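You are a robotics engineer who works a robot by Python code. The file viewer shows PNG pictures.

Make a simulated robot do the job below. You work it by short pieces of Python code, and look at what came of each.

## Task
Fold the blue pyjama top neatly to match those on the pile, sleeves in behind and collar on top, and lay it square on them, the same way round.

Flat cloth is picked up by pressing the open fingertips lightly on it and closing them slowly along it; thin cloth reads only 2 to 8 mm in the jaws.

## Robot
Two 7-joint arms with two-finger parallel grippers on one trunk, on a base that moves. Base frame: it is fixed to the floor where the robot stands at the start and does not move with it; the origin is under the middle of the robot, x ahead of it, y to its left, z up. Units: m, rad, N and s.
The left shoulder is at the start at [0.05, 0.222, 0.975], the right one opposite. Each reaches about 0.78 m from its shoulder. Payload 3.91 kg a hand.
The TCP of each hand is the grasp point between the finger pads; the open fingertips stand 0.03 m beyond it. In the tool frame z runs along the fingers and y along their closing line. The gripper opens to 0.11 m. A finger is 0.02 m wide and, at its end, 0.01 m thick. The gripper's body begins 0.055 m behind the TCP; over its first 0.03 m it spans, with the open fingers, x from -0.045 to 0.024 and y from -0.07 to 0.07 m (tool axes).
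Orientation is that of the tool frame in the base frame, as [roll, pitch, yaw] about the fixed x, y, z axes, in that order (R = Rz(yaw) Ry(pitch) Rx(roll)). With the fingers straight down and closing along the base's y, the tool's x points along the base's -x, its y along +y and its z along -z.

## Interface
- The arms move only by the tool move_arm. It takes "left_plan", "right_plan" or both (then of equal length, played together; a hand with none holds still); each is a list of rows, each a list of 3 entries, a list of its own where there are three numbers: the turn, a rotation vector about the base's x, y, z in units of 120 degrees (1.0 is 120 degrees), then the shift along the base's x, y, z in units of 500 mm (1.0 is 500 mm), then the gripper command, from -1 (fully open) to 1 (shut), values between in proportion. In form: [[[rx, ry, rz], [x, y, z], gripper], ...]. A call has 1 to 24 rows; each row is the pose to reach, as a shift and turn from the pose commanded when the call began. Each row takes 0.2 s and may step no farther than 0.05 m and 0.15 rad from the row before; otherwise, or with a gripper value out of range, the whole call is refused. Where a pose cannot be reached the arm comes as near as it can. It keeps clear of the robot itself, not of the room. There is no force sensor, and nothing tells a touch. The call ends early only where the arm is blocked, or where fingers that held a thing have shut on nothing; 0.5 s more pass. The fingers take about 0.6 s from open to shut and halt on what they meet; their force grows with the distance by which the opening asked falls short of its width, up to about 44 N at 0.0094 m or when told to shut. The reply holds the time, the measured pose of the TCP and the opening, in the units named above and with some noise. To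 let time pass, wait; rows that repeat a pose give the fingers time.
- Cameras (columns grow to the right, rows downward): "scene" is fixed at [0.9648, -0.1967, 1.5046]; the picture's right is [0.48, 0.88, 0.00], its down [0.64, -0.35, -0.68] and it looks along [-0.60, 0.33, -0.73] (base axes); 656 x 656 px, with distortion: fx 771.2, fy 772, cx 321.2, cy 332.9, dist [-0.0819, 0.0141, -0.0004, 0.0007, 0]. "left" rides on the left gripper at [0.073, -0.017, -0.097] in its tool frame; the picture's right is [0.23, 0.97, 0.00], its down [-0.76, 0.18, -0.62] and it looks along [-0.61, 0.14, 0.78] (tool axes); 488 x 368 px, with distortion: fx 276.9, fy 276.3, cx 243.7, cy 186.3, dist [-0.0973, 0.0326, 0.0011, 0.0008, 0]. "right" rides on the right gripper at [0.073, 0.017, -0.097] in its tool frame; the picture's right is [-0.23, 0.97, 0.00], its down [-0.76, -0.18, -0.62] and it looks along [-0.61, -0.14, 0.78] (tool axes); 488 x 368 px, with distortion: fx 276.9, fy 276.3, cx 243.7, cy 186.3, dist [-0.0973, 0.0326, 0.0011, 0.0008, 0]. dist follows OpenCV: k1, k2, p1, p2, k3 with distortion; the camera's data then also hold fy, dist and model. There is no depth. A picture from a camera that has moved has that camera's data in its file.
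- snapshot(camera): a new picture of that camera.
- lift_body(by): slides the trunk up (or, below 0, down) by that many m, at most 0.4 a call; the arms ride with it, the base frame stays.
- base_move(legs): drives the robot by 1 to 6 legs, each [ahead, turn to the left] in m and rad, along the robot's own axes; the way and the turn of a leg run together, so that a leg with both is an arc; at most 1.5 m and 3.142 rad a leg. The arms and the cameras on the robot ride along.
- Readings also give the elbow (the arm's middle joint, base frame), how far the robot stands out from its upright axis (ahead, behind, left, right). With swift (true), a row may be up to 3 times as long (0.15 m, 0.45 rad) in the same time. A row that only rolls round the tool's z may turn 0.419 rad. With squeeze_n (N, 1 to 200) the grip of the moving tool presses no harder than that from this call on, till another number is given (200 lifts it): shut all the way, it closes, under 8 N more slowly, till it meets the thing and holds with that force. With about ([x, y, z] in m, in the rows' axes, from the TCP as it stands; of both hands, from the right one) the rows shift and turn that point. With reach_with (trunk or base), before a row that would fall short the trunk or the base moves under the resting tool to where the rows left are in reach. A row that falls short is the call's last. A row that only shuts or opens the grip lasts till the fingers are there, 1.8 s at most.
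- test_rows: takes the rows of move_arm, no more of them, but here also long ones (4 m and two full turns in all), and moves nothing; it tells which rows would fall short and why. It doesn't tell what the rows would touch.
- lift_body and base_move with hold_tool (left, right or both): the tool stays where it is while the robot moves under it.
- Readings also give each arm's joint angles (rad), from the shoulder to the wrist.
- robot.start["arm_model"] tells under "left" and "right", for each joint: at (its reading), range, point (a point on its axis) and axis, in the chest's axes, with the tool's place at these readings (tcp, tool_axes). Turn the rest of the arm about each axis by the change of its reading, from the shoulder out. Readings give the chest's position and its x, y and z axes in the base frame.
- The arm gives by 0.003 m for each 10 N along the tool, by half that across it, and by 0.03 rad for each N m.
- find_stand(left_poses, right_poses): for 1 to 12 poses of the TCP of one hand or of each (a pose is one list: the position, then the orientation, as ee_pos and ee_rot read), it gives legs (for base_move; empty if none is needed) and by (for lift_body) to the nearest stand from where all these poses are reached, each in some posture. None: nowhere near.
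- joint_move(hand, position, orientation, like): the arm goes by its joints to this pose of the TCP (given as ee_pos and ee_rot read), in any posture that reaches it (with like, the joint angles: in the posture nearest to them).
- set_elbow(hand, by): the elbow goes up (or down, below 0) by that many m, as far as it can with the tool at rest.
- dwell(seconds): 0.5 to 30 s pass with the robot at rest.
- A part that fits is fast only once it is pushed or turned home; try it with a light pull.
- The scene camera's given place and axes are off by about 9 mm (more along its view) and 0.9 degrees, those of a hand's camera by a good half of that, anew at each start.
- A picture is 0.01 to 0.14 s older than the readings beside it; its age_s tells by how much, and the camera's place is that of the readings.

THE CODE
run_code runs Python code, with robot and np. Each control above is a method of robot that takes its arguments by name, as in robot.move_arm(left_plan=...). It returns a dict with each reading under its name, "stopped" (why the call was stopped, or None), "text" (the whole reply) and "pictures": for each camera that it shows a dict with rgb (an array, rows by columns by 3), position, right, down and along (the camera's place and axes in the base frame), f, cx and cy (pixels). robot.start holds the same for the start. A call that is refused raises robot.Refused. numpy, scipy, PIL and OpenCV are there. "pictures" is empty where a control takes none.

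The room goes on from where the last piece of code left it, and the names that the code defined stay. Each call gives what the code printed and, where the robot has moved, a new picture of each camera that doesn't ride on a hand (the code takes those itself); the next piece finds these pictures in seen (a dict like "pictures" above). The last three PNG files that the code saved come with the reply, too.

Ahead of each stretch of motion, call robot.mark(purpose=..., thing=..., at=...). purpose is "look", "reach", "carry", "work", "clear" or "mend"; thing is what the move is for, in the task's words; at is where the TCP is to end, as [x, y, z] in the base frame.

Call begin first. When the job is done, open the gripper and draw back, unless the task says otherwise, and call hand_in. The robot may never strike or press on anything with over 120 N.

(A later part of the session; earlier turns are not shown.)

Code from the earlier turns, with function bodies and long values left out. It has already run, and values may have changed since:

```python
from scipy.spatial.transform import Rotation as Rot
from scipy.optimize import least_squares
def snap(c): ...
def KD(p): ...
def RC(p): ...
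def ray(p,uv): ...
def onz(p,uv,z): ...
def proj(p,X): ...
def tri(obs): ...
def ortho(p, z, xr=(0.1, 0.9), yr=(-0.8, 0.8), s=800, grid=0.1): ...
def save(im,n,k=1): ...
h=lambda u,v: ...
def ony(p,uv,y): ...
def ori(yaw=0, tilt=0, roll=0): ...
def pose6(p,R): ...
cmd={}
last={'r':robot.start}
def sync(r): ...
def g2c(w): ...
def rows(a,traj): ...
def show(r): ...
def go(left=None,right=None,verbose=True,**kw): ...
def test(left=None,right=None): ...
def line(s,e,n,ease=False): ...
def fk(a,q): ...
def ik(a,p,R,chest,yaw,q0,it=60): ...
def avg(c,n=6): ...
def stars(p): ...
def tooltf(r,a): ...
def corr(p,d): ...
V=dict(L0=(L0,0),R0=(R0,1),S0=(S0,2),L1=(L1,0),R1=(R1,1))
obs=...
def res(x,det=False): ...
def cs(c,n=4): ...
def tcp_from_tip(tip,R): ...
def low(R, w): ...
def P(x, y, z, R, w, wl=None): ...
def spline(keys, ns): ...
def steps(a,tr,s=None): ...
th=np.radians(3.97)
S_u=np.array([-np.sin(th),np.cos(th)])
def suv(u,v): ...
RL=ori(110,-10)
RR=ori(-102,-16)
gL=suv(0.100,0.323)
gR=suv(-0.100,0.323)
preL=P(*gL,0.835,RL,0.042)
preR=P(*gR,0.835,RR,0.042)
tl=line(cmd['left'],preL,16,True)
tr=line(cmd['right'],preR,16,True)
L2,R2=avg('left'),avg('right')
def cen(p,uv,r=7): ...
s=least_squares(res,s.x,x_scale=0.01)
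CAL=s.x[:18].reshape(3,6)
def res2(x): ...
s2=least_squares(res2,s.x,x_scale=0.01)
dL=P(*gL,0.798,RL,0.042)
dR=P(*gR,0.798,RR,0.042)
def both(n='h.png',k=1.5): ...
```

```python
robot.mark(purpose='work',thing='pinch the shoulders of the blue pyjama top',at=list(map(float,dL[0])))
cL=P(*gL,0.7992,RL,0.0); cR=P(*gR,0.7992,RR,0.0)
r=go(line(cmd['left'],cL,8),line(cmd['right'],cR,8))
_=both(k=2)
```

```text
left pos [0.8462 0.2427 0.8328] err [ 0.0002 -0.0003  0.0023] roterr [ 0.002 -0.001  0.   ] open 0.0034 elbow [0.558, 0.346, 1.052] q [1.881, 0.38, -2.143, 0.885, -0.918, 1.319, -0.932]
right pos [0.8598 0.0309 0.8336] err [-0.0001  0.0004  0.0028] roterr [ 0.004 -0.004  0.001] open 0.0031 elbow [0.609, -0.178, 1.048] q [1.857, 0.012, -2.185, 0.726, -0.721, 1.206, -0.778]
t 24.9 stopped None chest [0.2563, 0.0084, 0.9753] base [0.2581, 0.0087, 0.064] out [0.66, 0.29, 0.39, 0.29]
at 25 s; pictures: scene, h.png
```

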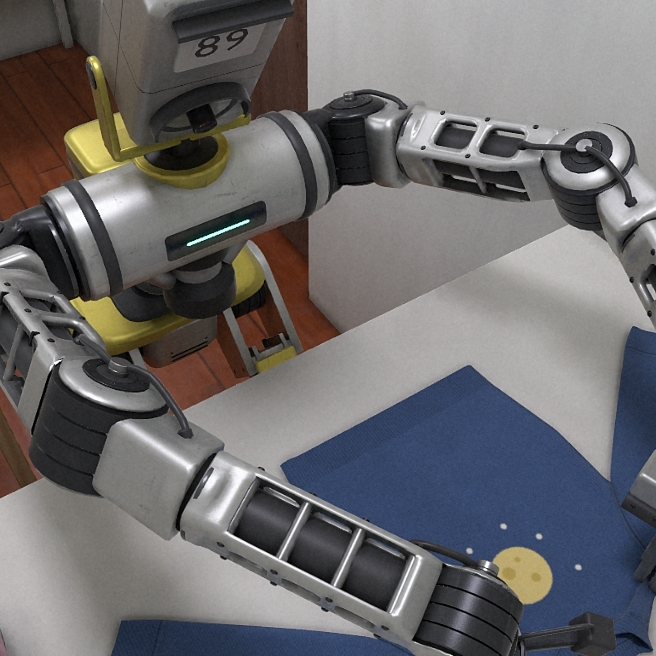

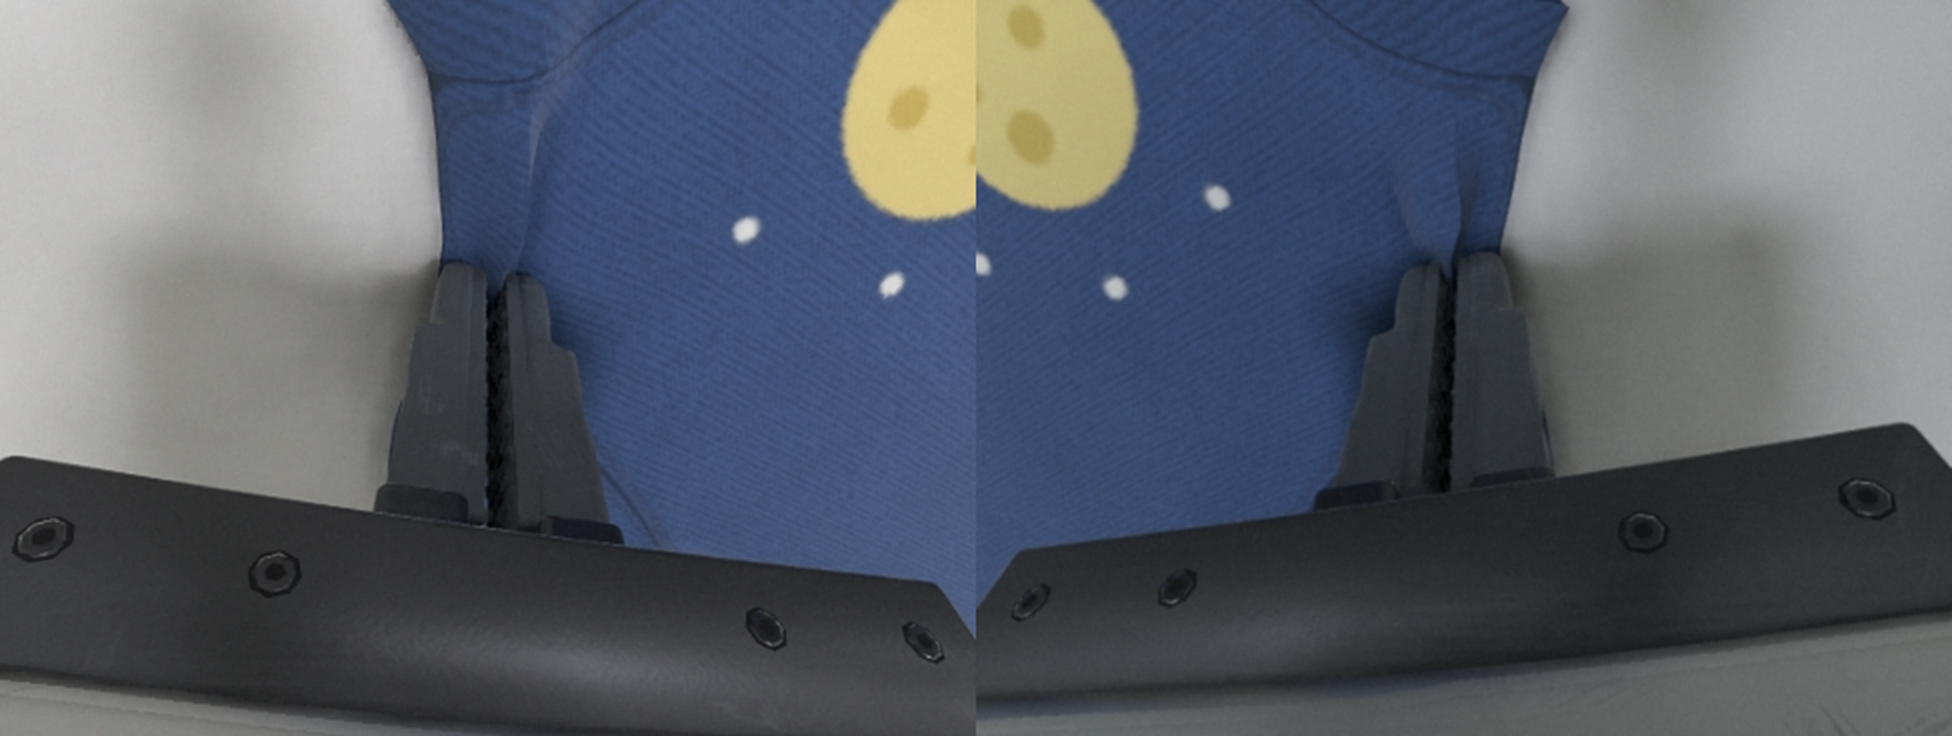

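```python
midL=P(0.868,0.228,0.97,ori(101,-16,-18),0); midR=P(0.882,0.0285,0.97,ori(-93,-18,18),0)
topL=P(0.885,0.210,1.18,ori(92,-20,-45),0); topR=P(0.899,0.0105,1.18,ori(-84,-20,45),0)
tl=spline([cmd['left'],midL,topL],[7,8]); tr=spline([cmd['right'],midR,topR],[7,8])
print(steps('left',tl),steps('right',tr))
robot.mark(purpose='work',thing='turn the blue pyjama top face down',at=list(map(float,topL[0])))
r=go(tl,tr)
def both(n='h.png',k=2,m=1):
    l,rr=avg('left',m),avg('right',m)
    save(np.hstack([l['rgb'],rr['rgb']]),n,k)
    return corr(l,CAL[0]),corr(rr,CAL[1])
_=both()
```

```text
(np.float64(0.026539607575001577), 0.056643376703449745) (np.float64(0.026580035884231114), 0.055807061966515144)
left pos [0.8641 0.2159 1.2101] err [ 0.0006 -0.0006  0.0001] roterr [ 0.004 -0.003  0.003] open 0.0031 elbow [0.491, 0.316, 1.181] q [2.388, 0.295, -1.967, 0.668, -0.991, 1.255, -1.079]
right pos [0.8791 0.0016 1.2105] err [0.0004 0.0005 0.0005] roterr [-0.003  0.004  0.003] open 0.0029 elbow [0.536, -0.165, 1.177] q [2.353, -0.045, -2.053, 0.387, -0.864, 1.276, -1.021]
t 28.6 stopped None chest [0.2571, 0.0085, 0.9748] base [0.2581, 0.0087, 0.064] out [0.65, 0.29, 0.36, 0.29]
at 29 s; pictures: scene, h.png
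```

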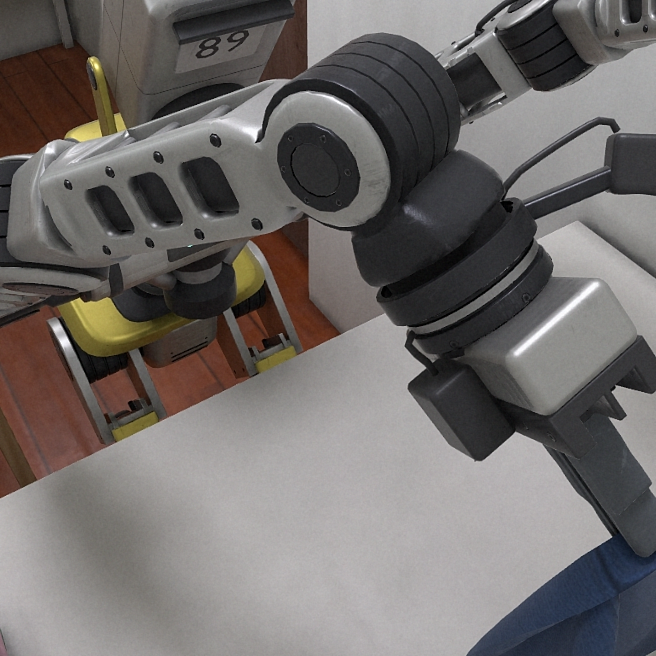

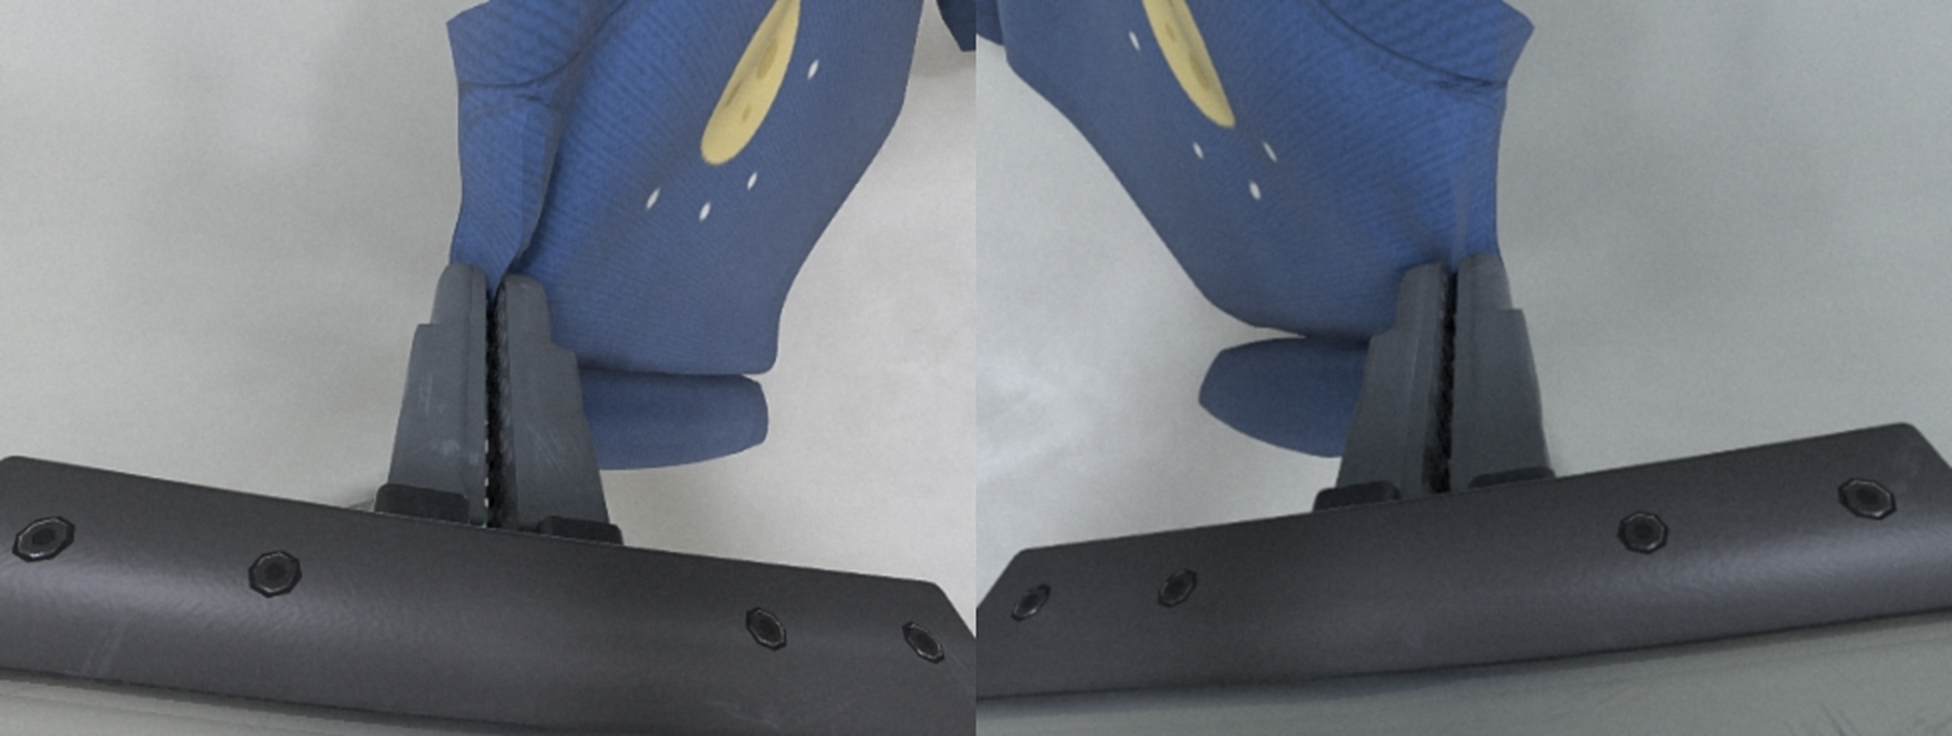

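```python
def pair(x,z,half,RLx,RRx,w=0,y0=0.110,x0=0.892):
    c=np.array([x,y0+(x-x0)*np.tan(th)])
    a=c+half*S_u; b=c-half*S_u
    return P(a[0],a[1],z,RLx,w),P(b[0],b[1],z,RRx,w)
ks=[pair(0.872,1.125,0.1,ori(91,-20,-42),ori(-83,-20,42)),
    pair(0.80,1.058,0.1,ori(89,-20,-36),ori(-81,-20,36)),
    pair(0.70,0.952,0.1,ori(85,-18,-26),ori(-77,-18,26)),
    pair(0.612,0.858,0.1,ori(80,-14,-16),ori(-72,-14,16)),
    pair(0.565,0.809,0.1,ori(77,-12,-10),ori(-69,-12,10))]
ns=[3,4,6,6,4]
tl=spline([cmd['left']]+[k[0] for k in ks],ns); tr=spline([cmd['right']]+[k[1] for k in ks],ns)
print(steps('left',tl),steps('right',tr)); tt=test(tl,tr); print(tt)
if 'every row' in tt:
    robot.mark(purpose='work',thing='turn the blue pyjama top face down',at=list(map(float,tl[-1][0])))
    r=go(tl,tr)
    _=both()
```

```text
(np.float64(0.02574004102071084), 0.03775498650502028) (np.float64(0.02572601348707263), 0.03775498650502019)
every row is in reach
left pos [0.5549 0.1941 0.8413] err [ 0.0005 -0.0001 -0.0004] roterr [-0.002 -0.002  0.002] open 0.0031 elbow [0.401, 0.492, 1.076] q [2.316, 1.056, -2.164, 2.421, -1.304, 1.096, -0.607]
right pos [ 0.5701 -0.0198  0.8422] err [0.0008 0.0003 0.0005] roterr [ 0.002 -0.003 -0.001] open 0.0029 elbow [0.515, -0.31, 1.179] q [2.443, 0.438, -2.231, 2.3, -1.138, 0.709, -0.356]
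t 36.3 stopped None chest [0.257, 0.0086, 0.9755] base [0.2581, 0.0087, 0.064] out [0.36, 0.29, 0.54, 0.4]
at 37 s; pictures: scene, h.png
```

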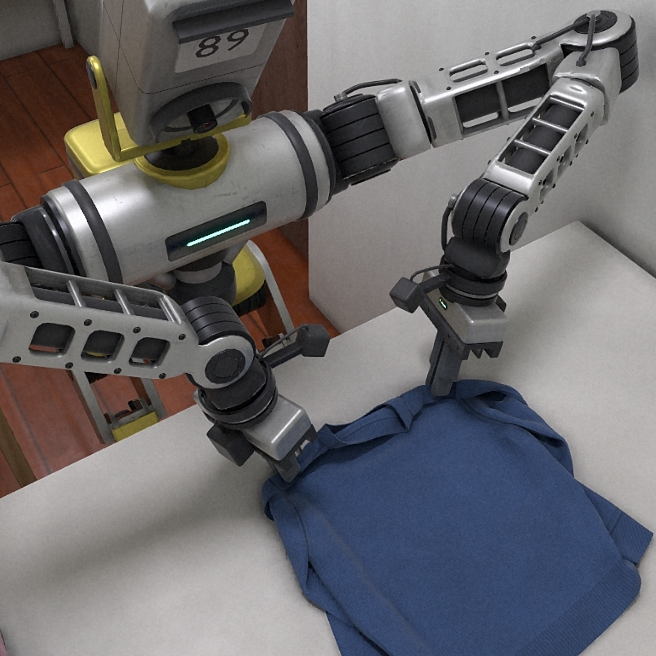

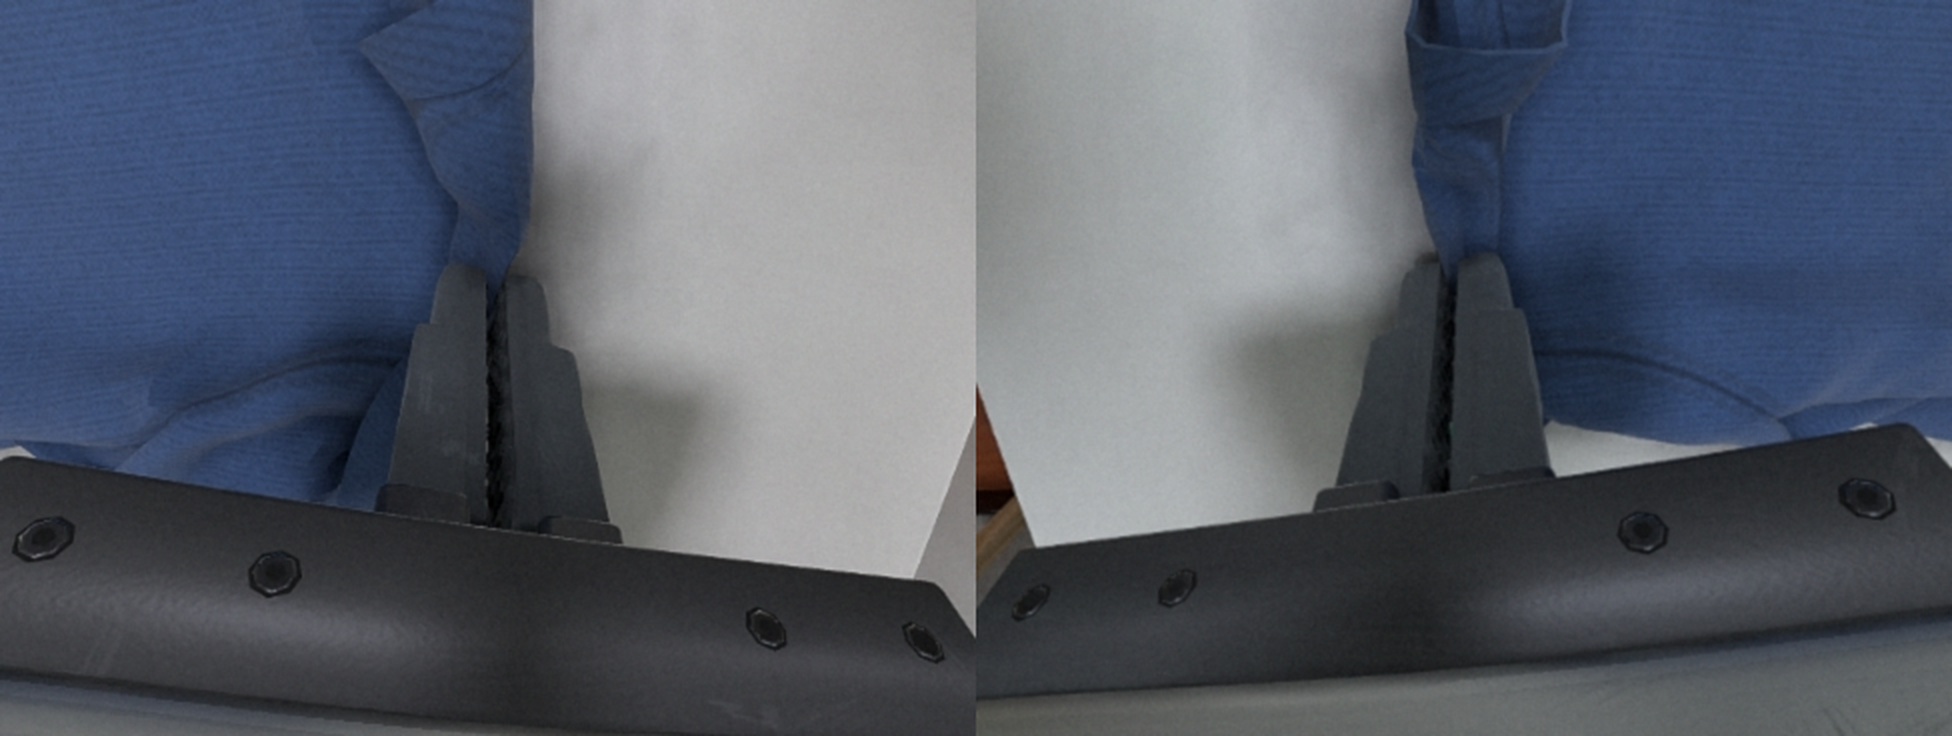

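```python
cL0,cR0,cS0,cL1,cR1=[corr(V[k][0],CAL[V[k][1]]) for k in ('L0','R0','S0','L1','R1')]
B=np.array([0.2568,0.0085])
def lat(X): return (X[:,:2]-B)@S_u
for nm,X in (('table left edge',onz(cL0,[h(720,555),h(820,420),h(948,229)],0.8)),('L1',onz(cL1,[h(686,552),h(805,400),h(975,158)],0.8)),('S',onz(cS0,[h(1156,441),h(1311,558)],0.8)),('floor',onz(cL0,[h(640,155),h(655,105),h(685,5)],0)),('floorS',onz(cS0,[h(619,596),h(680,668)],0)),('right',onz(cR0,[h(2,315),h(125,455)],0.8)),('rightfloor',onz(cR0,[h(296,200),h(190,0)],0))):
    print(nm,X[:,:2].tolist(),lat(X))
S3=corr(seen['scene'],CAL[2])
save(ortho(S3,0.805,xr=(0.42,0.97),yr=(-0.2,0.4),s=2000,grid=0.05),'o.png')
save(S3['rgb'][330:656,230:656],'a.png',3)
```

```text
table left edge [[0.7931218122795627, 0.5810461507895237], [0.579362671928524, 0.5685526003767241], [0.39280298354524723, 0.5523584780556503]] [0.534  0.5364 0.5331]
L1 [[1.0146456549371816, 0.5982666234155892], [0.7809377175452119, 0.5844869787710855], [0.566754235059504, 0.5642188645822801]] [0.5359 0.5383 0.5329]
S [[0.39691282624610724, 0.551160814167892], [0.541107774790476, 0.560672170326137]] [0.5317 0.5312]
floor [[0.580499723412929, 0.5834257535648313], [0.4809152607659346, 0.5755770705774501], [0.30594615823023574, 0.5620259839154271]] [0.5511 0.5502 0.5488]
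floorS [[-0.3557000123984819, 0.5150910089455155], [-0.19921629918889616, 0.5215471354349599]] [0.5478 0.5434]
right [[0.47123583730207713, -0.6176765772891347], [0.6728386980578174, -0.6183481874481365]] [-0.6395 -0.6541]
rightfloor [[0.663975709650761, -0.6366387760598022], [0.23723663683161883, -0.6705236839004175]] [-0.6718 -0.676 ]
at 37 s; pictures: o.png, a.png
```

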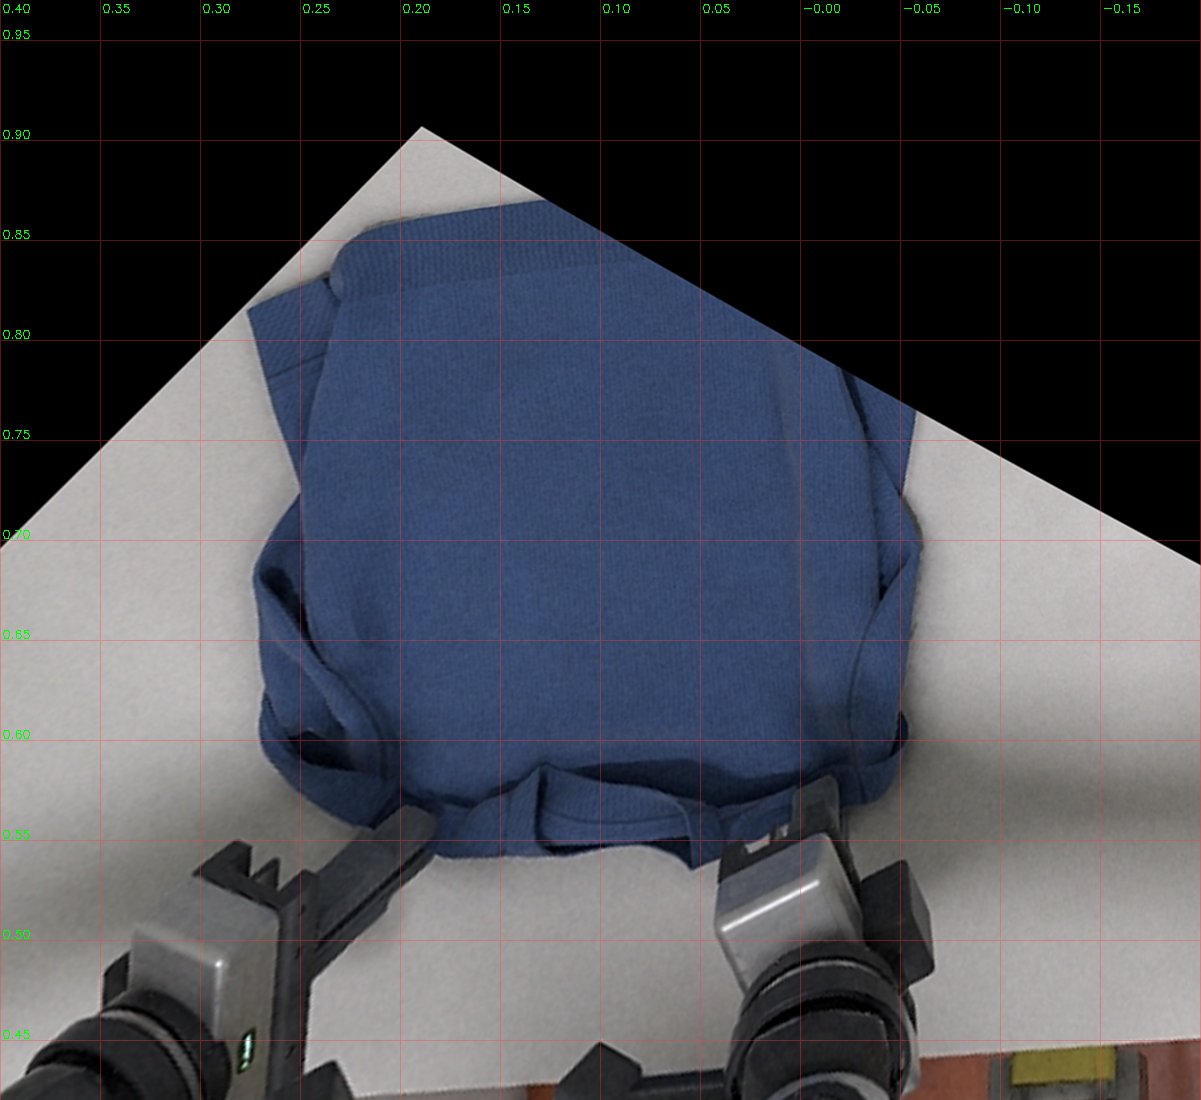

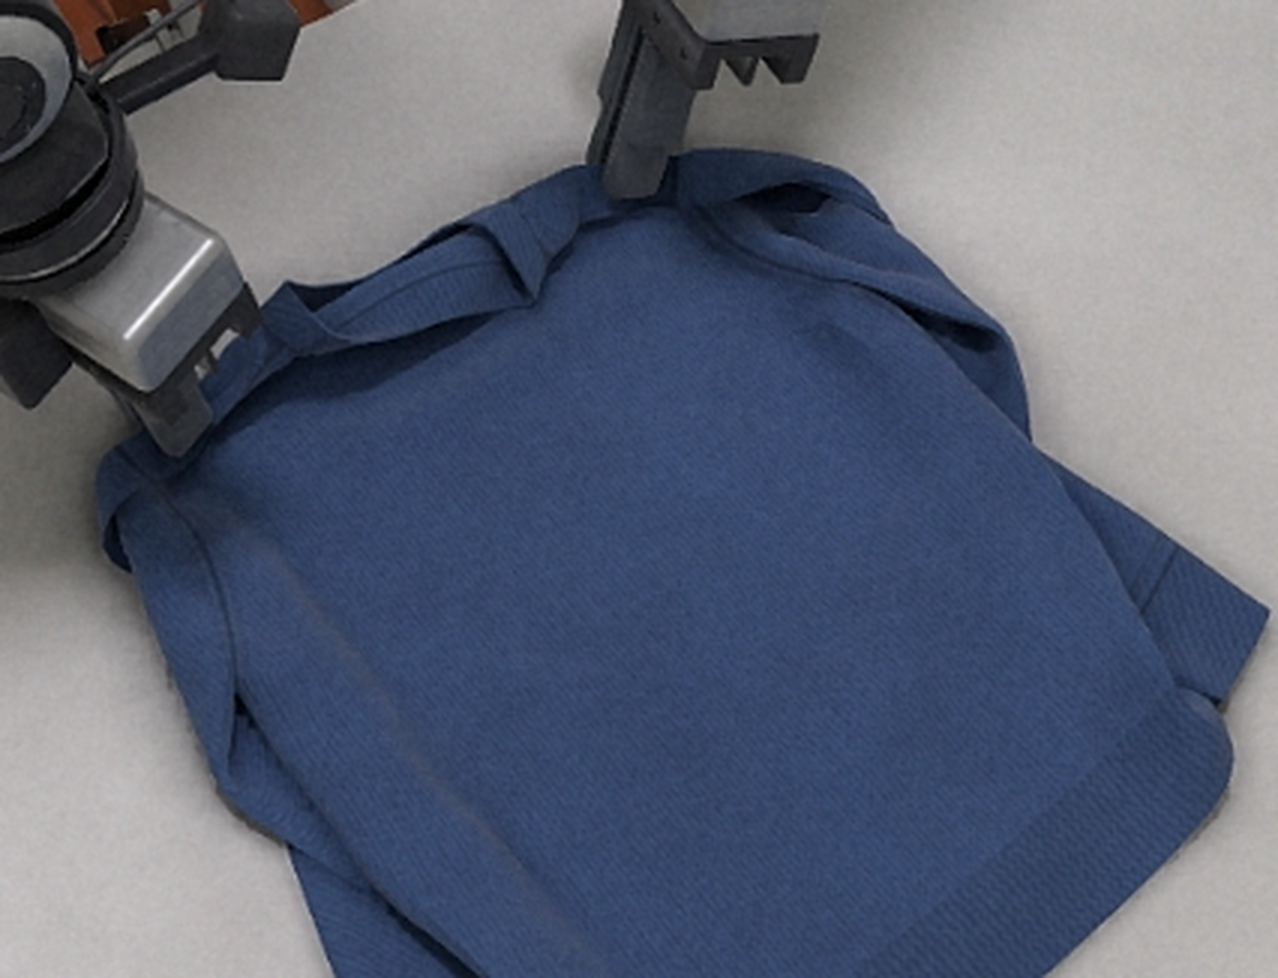

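```python
robot.mark(purpose='clear',thing='shoulders of the blue pyjama top',at=[0.52,0.19,0.90])
r=robot.set_elbow(hand='left',by=0.11); show(r); print(r['text'][:200])
k1=pair(0.549,0.807,0.1,ori(77,-12,-5),ori(-69,-12,5),w=0.028)
k2=pair(0.520,0.806,0.103,ori(77,-12,2),ori(-69,-12,-2),w=0.03)
k3=pair(0.512,0.87,0.11,ori(77,-12,5),ori(-69,-12,-5),w=0.04)
ks=[k1,k2,k3]; ns=[3,3,3]
tl=spline([cmd['left']]+[k[0] for k in ks],ns); tr=spline([cmd['right']]+[k[1] for k in ks],ns)
print(steps('left',tl),steps('right',tr)); tt=test(tl,tr); print(tt)
if 'every row' in tt and r['stands out'][2]<0.51:
    r=go(tl,tr)
    _=both()
```

```text
left pos [0.5551 0.1942 0.8417] err [ 0.0007 -0.      0.    ] roterr [-0.002 -0.002  0.002] open 0.0031 elbow [0.388, 0.46, 1.145] q [2.648, 0.866, -2.552, 2.419, -1.143, 0.838, -0.723]
right pos [ 0.5693 -0.0199  0.8422] err [0.     0.0002 0.0005] roterr [ 0.002 -0.003 -0.002] open 0.0029 elbow [0.515, -0.31, 1.179] q [2.445, 0.44, -2.229, 2.304, -1.14, 0.709, -0.354]
t 37.8 stopped None chest [0.2569, 0.0086, 0.9752] base [0.2581, 0.0088, 0.064] out [0.36, 0.29, 0.51, 0.4]
time: 37.8
left_ee_pos: [0.5551, 0.1942, 0.8417]
left_ee_rot: [-2.965, -0.211, -1.796]
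left_opening: 0.0031
left_joint angles: [2.648, 0.866, -2.552, 2.419, -1.143, 0.838, -0.723]
left_elbow: [0.388, 
(np.float64(0.031891253268805084), 0.040724349213201075) (np.float64(0.03187288438165502), 0.04072434921320104)
every row is in reach
at 38 s; pictures: scene
```

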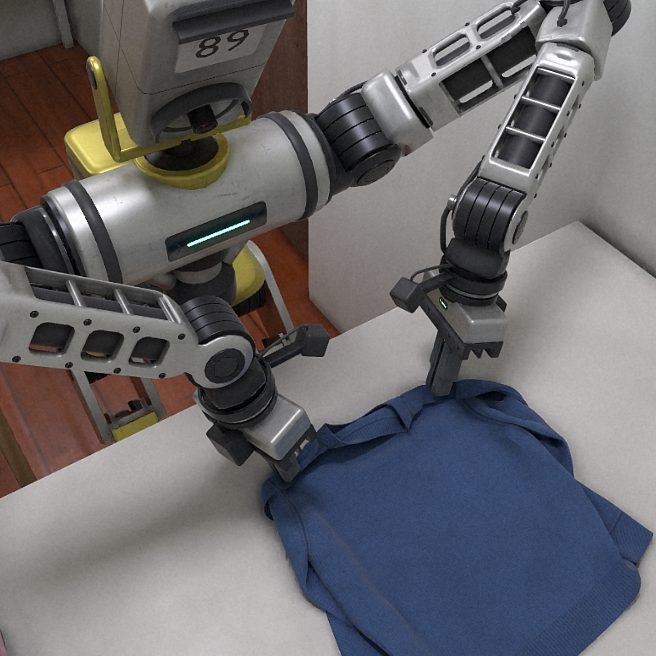

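```python
def chest(): 
    r=last['r']; ax=np.array(r['chest axes']); return np.array(r['chest position']),float(np.arctan2(ax[0][1],ax[0][0]))
def ik3(a,p,R,q0,q3=None,ch=None):
    c,yaw=ch or chest(); Rc=Rot.from_euler('z',yaw).as_matrix()
    pt=Rc.T@(np.array(p)-c); Rt=Rc.T@R.as_matrix(); q=np.array(q0,float)
    if q3 is not None: q[2]=q3
    idx=[0,1,3,4,5,6]
    for k in range(40):
        x,Rx,Pp,A=fk(a,q)
        e=np.r_[pt-x,0.3*Rot.from_matrix(Rt@Rx.T).as_rotvec()]
        if np.linalg.norm(e)<3e-4: break
        J=np.r_[np.cross(A,x-Pp).T,0.3*A.T][:,idx]
        dq=J.T@np.linalg.solve(J@J.T+1e-4*np.eye(6),e); dq*=min(1,0.2/np.abs(dq).max())
        q[idx]+=dq
    return q,np.linalg.norm(e),Rc@Pp[3]+c
def elb(a,tr,q3=-2.15):
    q=np.array(last['r'][a+'_joint angles']); out=[]
    for p,R,w in tr:
        q,e,el=ik3(a,p,R,q,q3); out.append((el[:2]-B)@S_u)
    return np.round(out,3)
last['r']=r
k1=pair(0.549,0.807,0.1,ori(77,-8,-5),ori(-69,-12,5),w=0.028)
k2=pair(0.520,0.806,0.1,ori(77,-3,2),ori(-69,-12,-2),w=0.03)
k3=pair(0.516,0.885,0.105,ori(75,0,8),ori(-69,-12,-8),w=0.04)
ks=[k1,k2,k3]; ns=[3,3,3]
tl=spline([cmd['left']]+[k[0] for k in ks],ns); tr=spline([cmd['right']]+[k[1] for k in ks],ns)
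e=elb('left',[cmd['left']]+tl); print(e)
tt=test(tl,tr); print(tt)
if 'every row' in tt and e[2:].max()<0.472:
    r=go(tl,tr)
    _=both()
```

```text
[0.473 0.468 0.463 0.457 0.45  0.441 0.433 0.426 0.419 0.411]
every row is in reach
left pos [0.5132 0.1877 0.9193] err [0.0004 0.0001 0.0004] roterr [-0.003 -0.004 -0.003] open 0.0401 elbow [0.414, 0.438, 1.155] q [2.541, 0.773, -2.084, 2.269, -0.806, 1.445, -0.677]
right pos [ 0.5295 -0.0254  0.921 ] err [ 0.0001 -0.0003  0.0008] roterr [ 0.004 -0.001  0.003] open 0.0396 elbow [0.512, -0.328, 1.172] q [2.424, 0.515, -1.974, 2.126, -0.653, 1.185, -0.611]
t 40.2 stopped None chest [0.2569, 0.0086, 0.9751] base [0.2581, 0.0088, 0.064] out [0.36, 0.29, 0.49, 0.42]
at 40 s; pictures: scene, h.png
```

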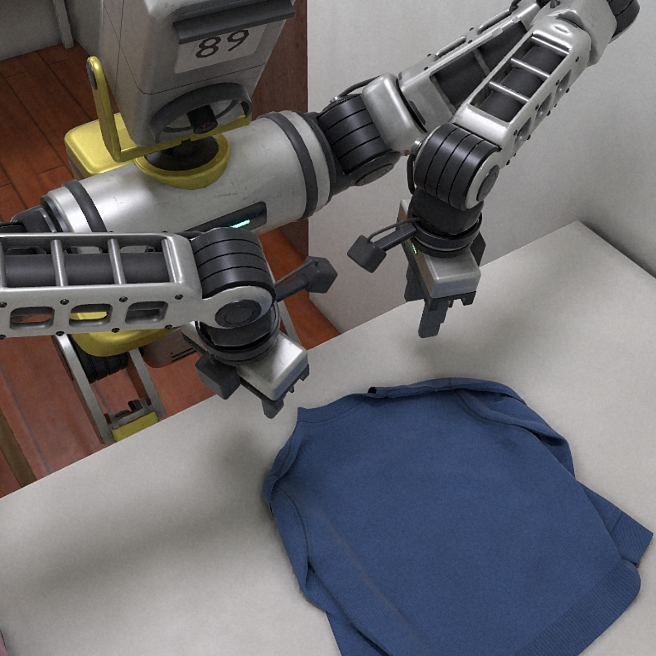

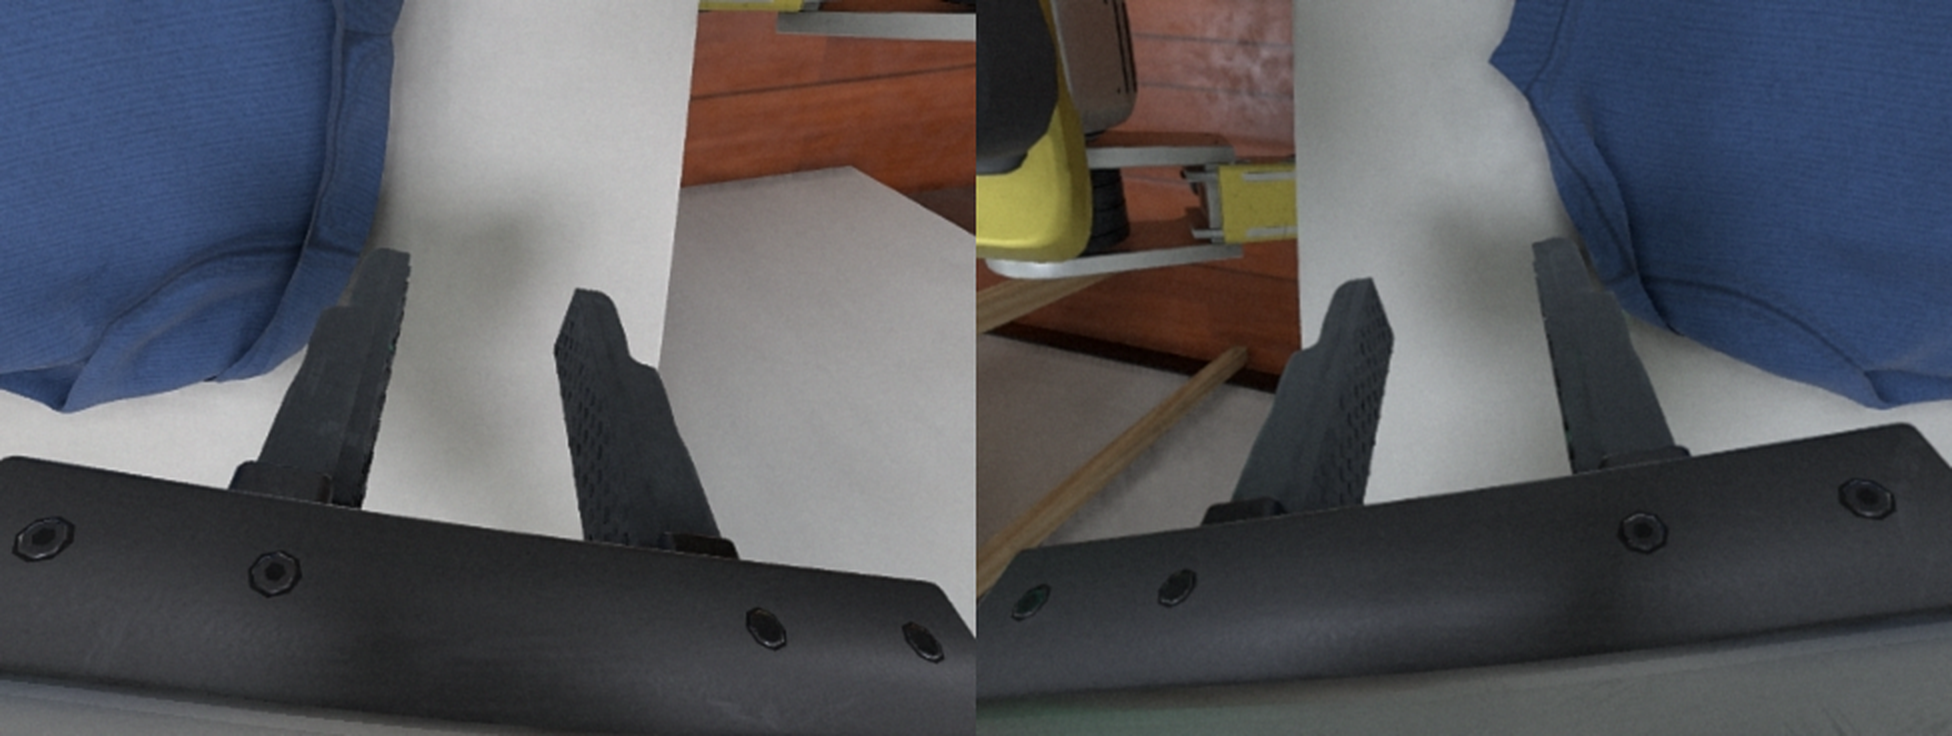

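```python
L4,R4=_
S4=cs('scene',2)
save(ortho(S4,0.805,xr=(0.45,0.92),yr=(-0.15,0.35),s=2400,grid=0.05),'o.png')
save(S4['rgb'][350:656,240:656],'a.png',3.2)
print('rack foot',onz(R4,[h(1240-976,352)],0), 'rays',ray(R4,[h(1240-976,352),h(2,575),h(2,318),h(110,283)]),R4['position'])
print(ray(cS0,[h(0,850),h(55,975)]),onz(cS0,[h(55,975)],0))
```

```text
rack foot [[-0.0825 -0.642   0.    ]] rays [[-0.4534 -0.49   -0.7446]
 [-0.6312 -0.6898 -0.3546]
 [-0.7387 -0.4072 -0.5371]
 [-0.6573 -0.3771 -0.6525]] [0.5409 0.0318 1.0239]
[[-0.6543 -0.0732 -0.7527]
 [-0.5901 -0.071  -0.8042]] [[-0.1329 -0.3303  0.    ]]
at 40 s; pictures: o.png, a.png
```

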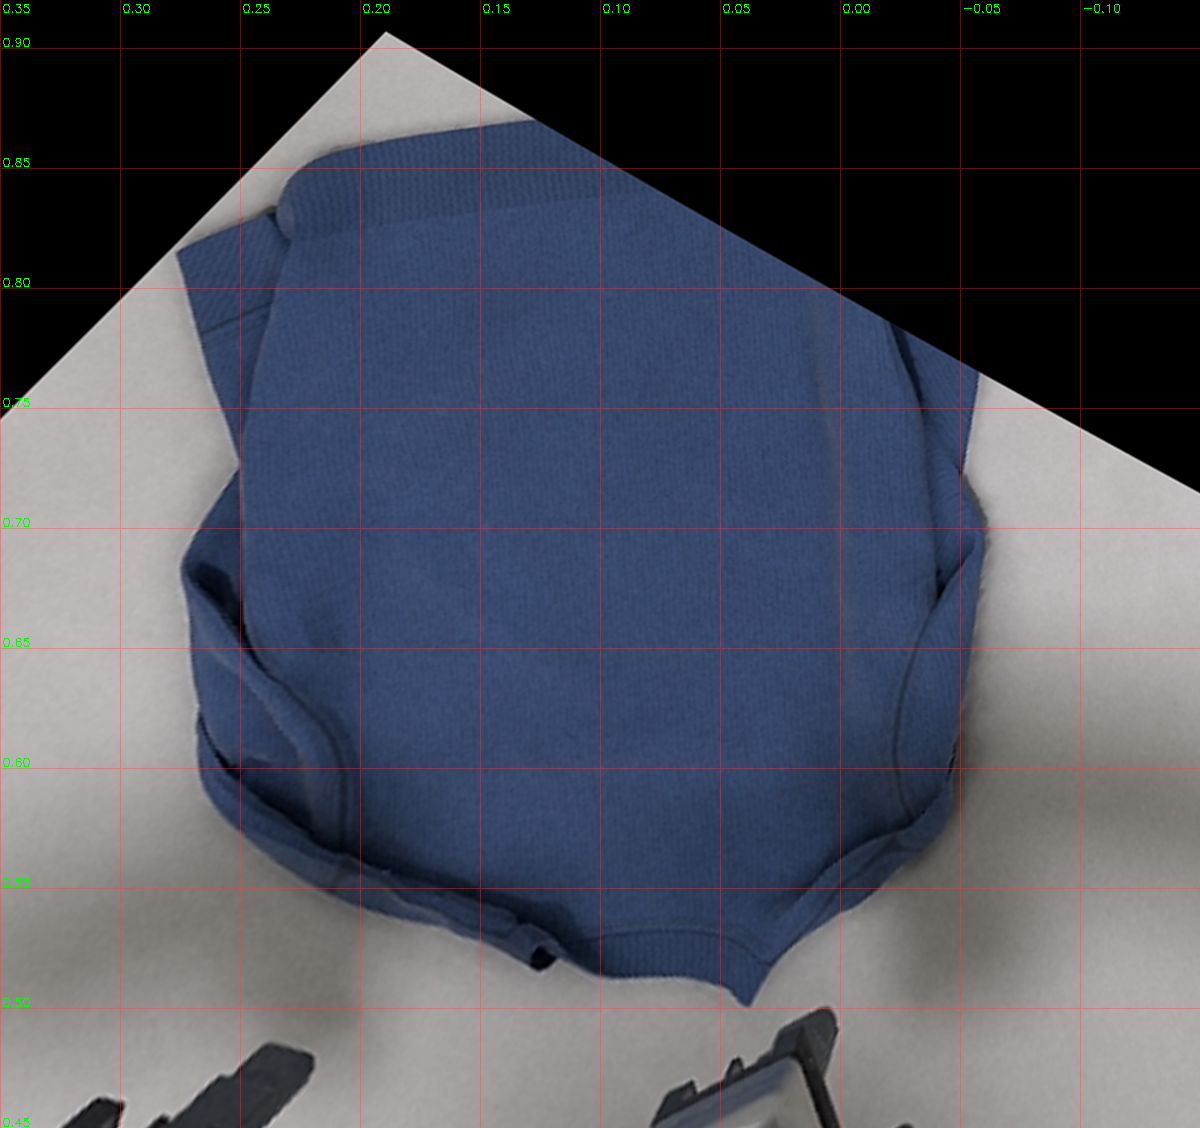

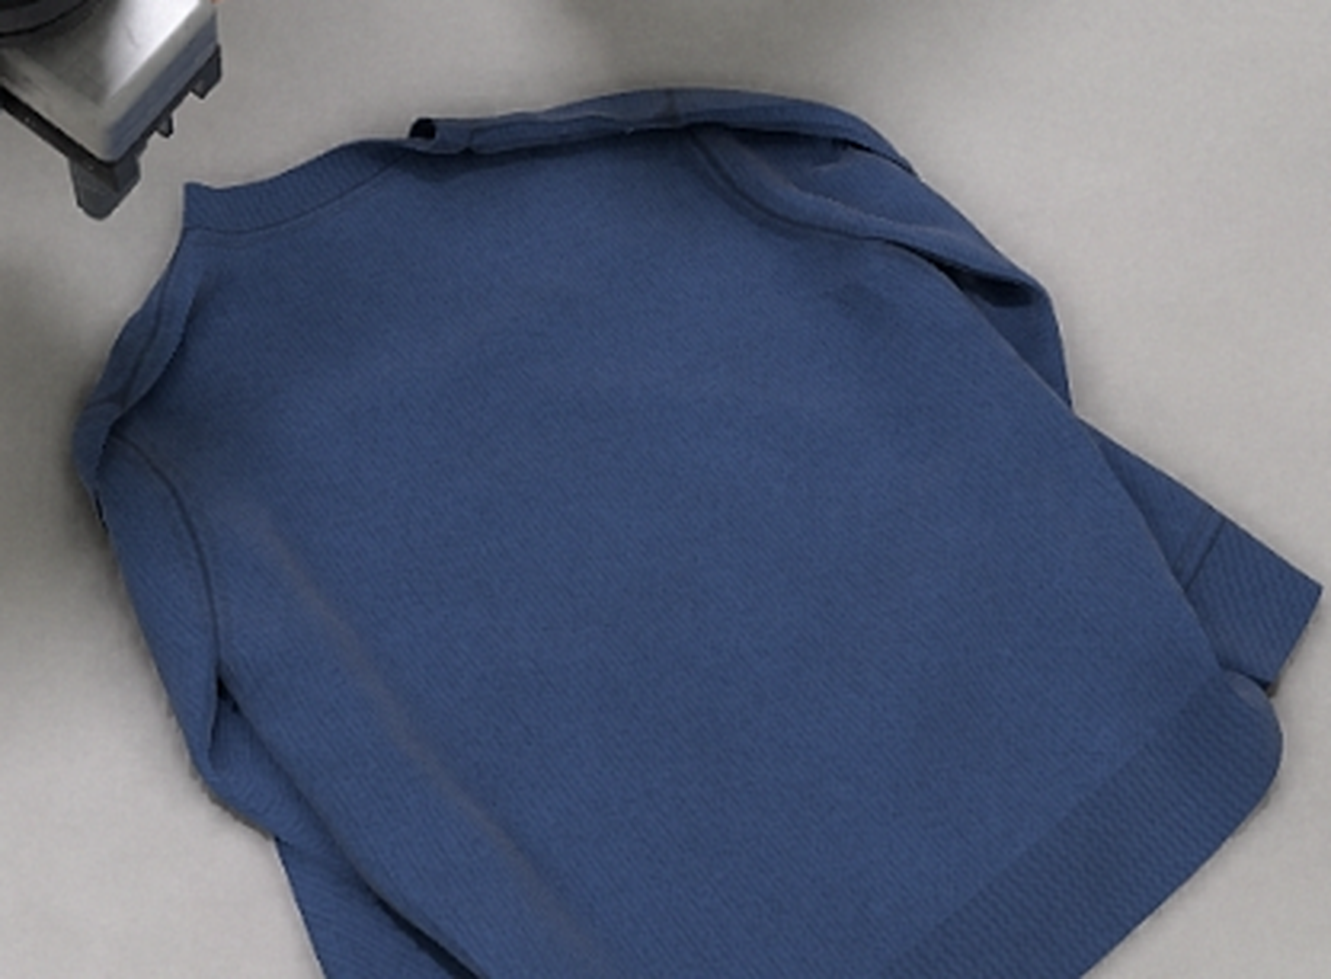

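```python
preL=P(0.805,0.255,0.90,ori(108,-10),0.042); preR=P(0.83,-0.055,0.90,ori(-96,-10),0.042)
tl=line(cmd['left'],preL,9,True); tr=line(cmd['right'],preR,9,True)
print(steps('left',tl),steps('right',tr),elb('left',tl,-2.0))
robot.mark(purpose='reach',thing='cuffs of the blue pyjama top',at=list(map(float,preL[0])))
r=go(tl,tr)
L5,R5=both()
save(np.hstack([ortho(L5,0.804,xr=(0.66,0.96),yr=(0.13,0.40),s=2400,grid=0.05),ortho(R5,0.804,xr=(0.66,0.96),yr=(-0.17,0.10),s=2400,grid=0.05)]),'o.png')
```

```text
(np.float64(0.041530700741696146), 0.0869961411192703) (np.float64(0.041885071059003916), 0.07165878342260758) [0.425 0.426 0.424 0.419 0.411 0.399 0.385 0.37  0.357]
left pos [0.8034 0.2594 0.9311] err [ 0.     -0.0006 -0.0002] roterr [ 0.002  0.    -0.   ] open 0.0401 elbow [0.518, 0.376, 1.107] q [2.126, 0.499, -2.149, 1.068, -0.88, 1.464, -0.902]
right pos [ 0.8299 -0.06    0.9314] err [0.0004 0.0002 0.0001] roterr [0.002 0.001 0.002] open 0.0427 elbow [0.584, -0.248, 1.111] q [2.093, 0.244, -2.136, 0.956, -0.789, 1.438, -0.853]
t 42.7 stopped None chest [0.2568, 0.0085, 0.9748] base [0.2581, 0.0087, 0.064] out [0.62, 0.29, 0.42, 0.35]
at 43 s; pictures: scene, h.png, o.png
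```

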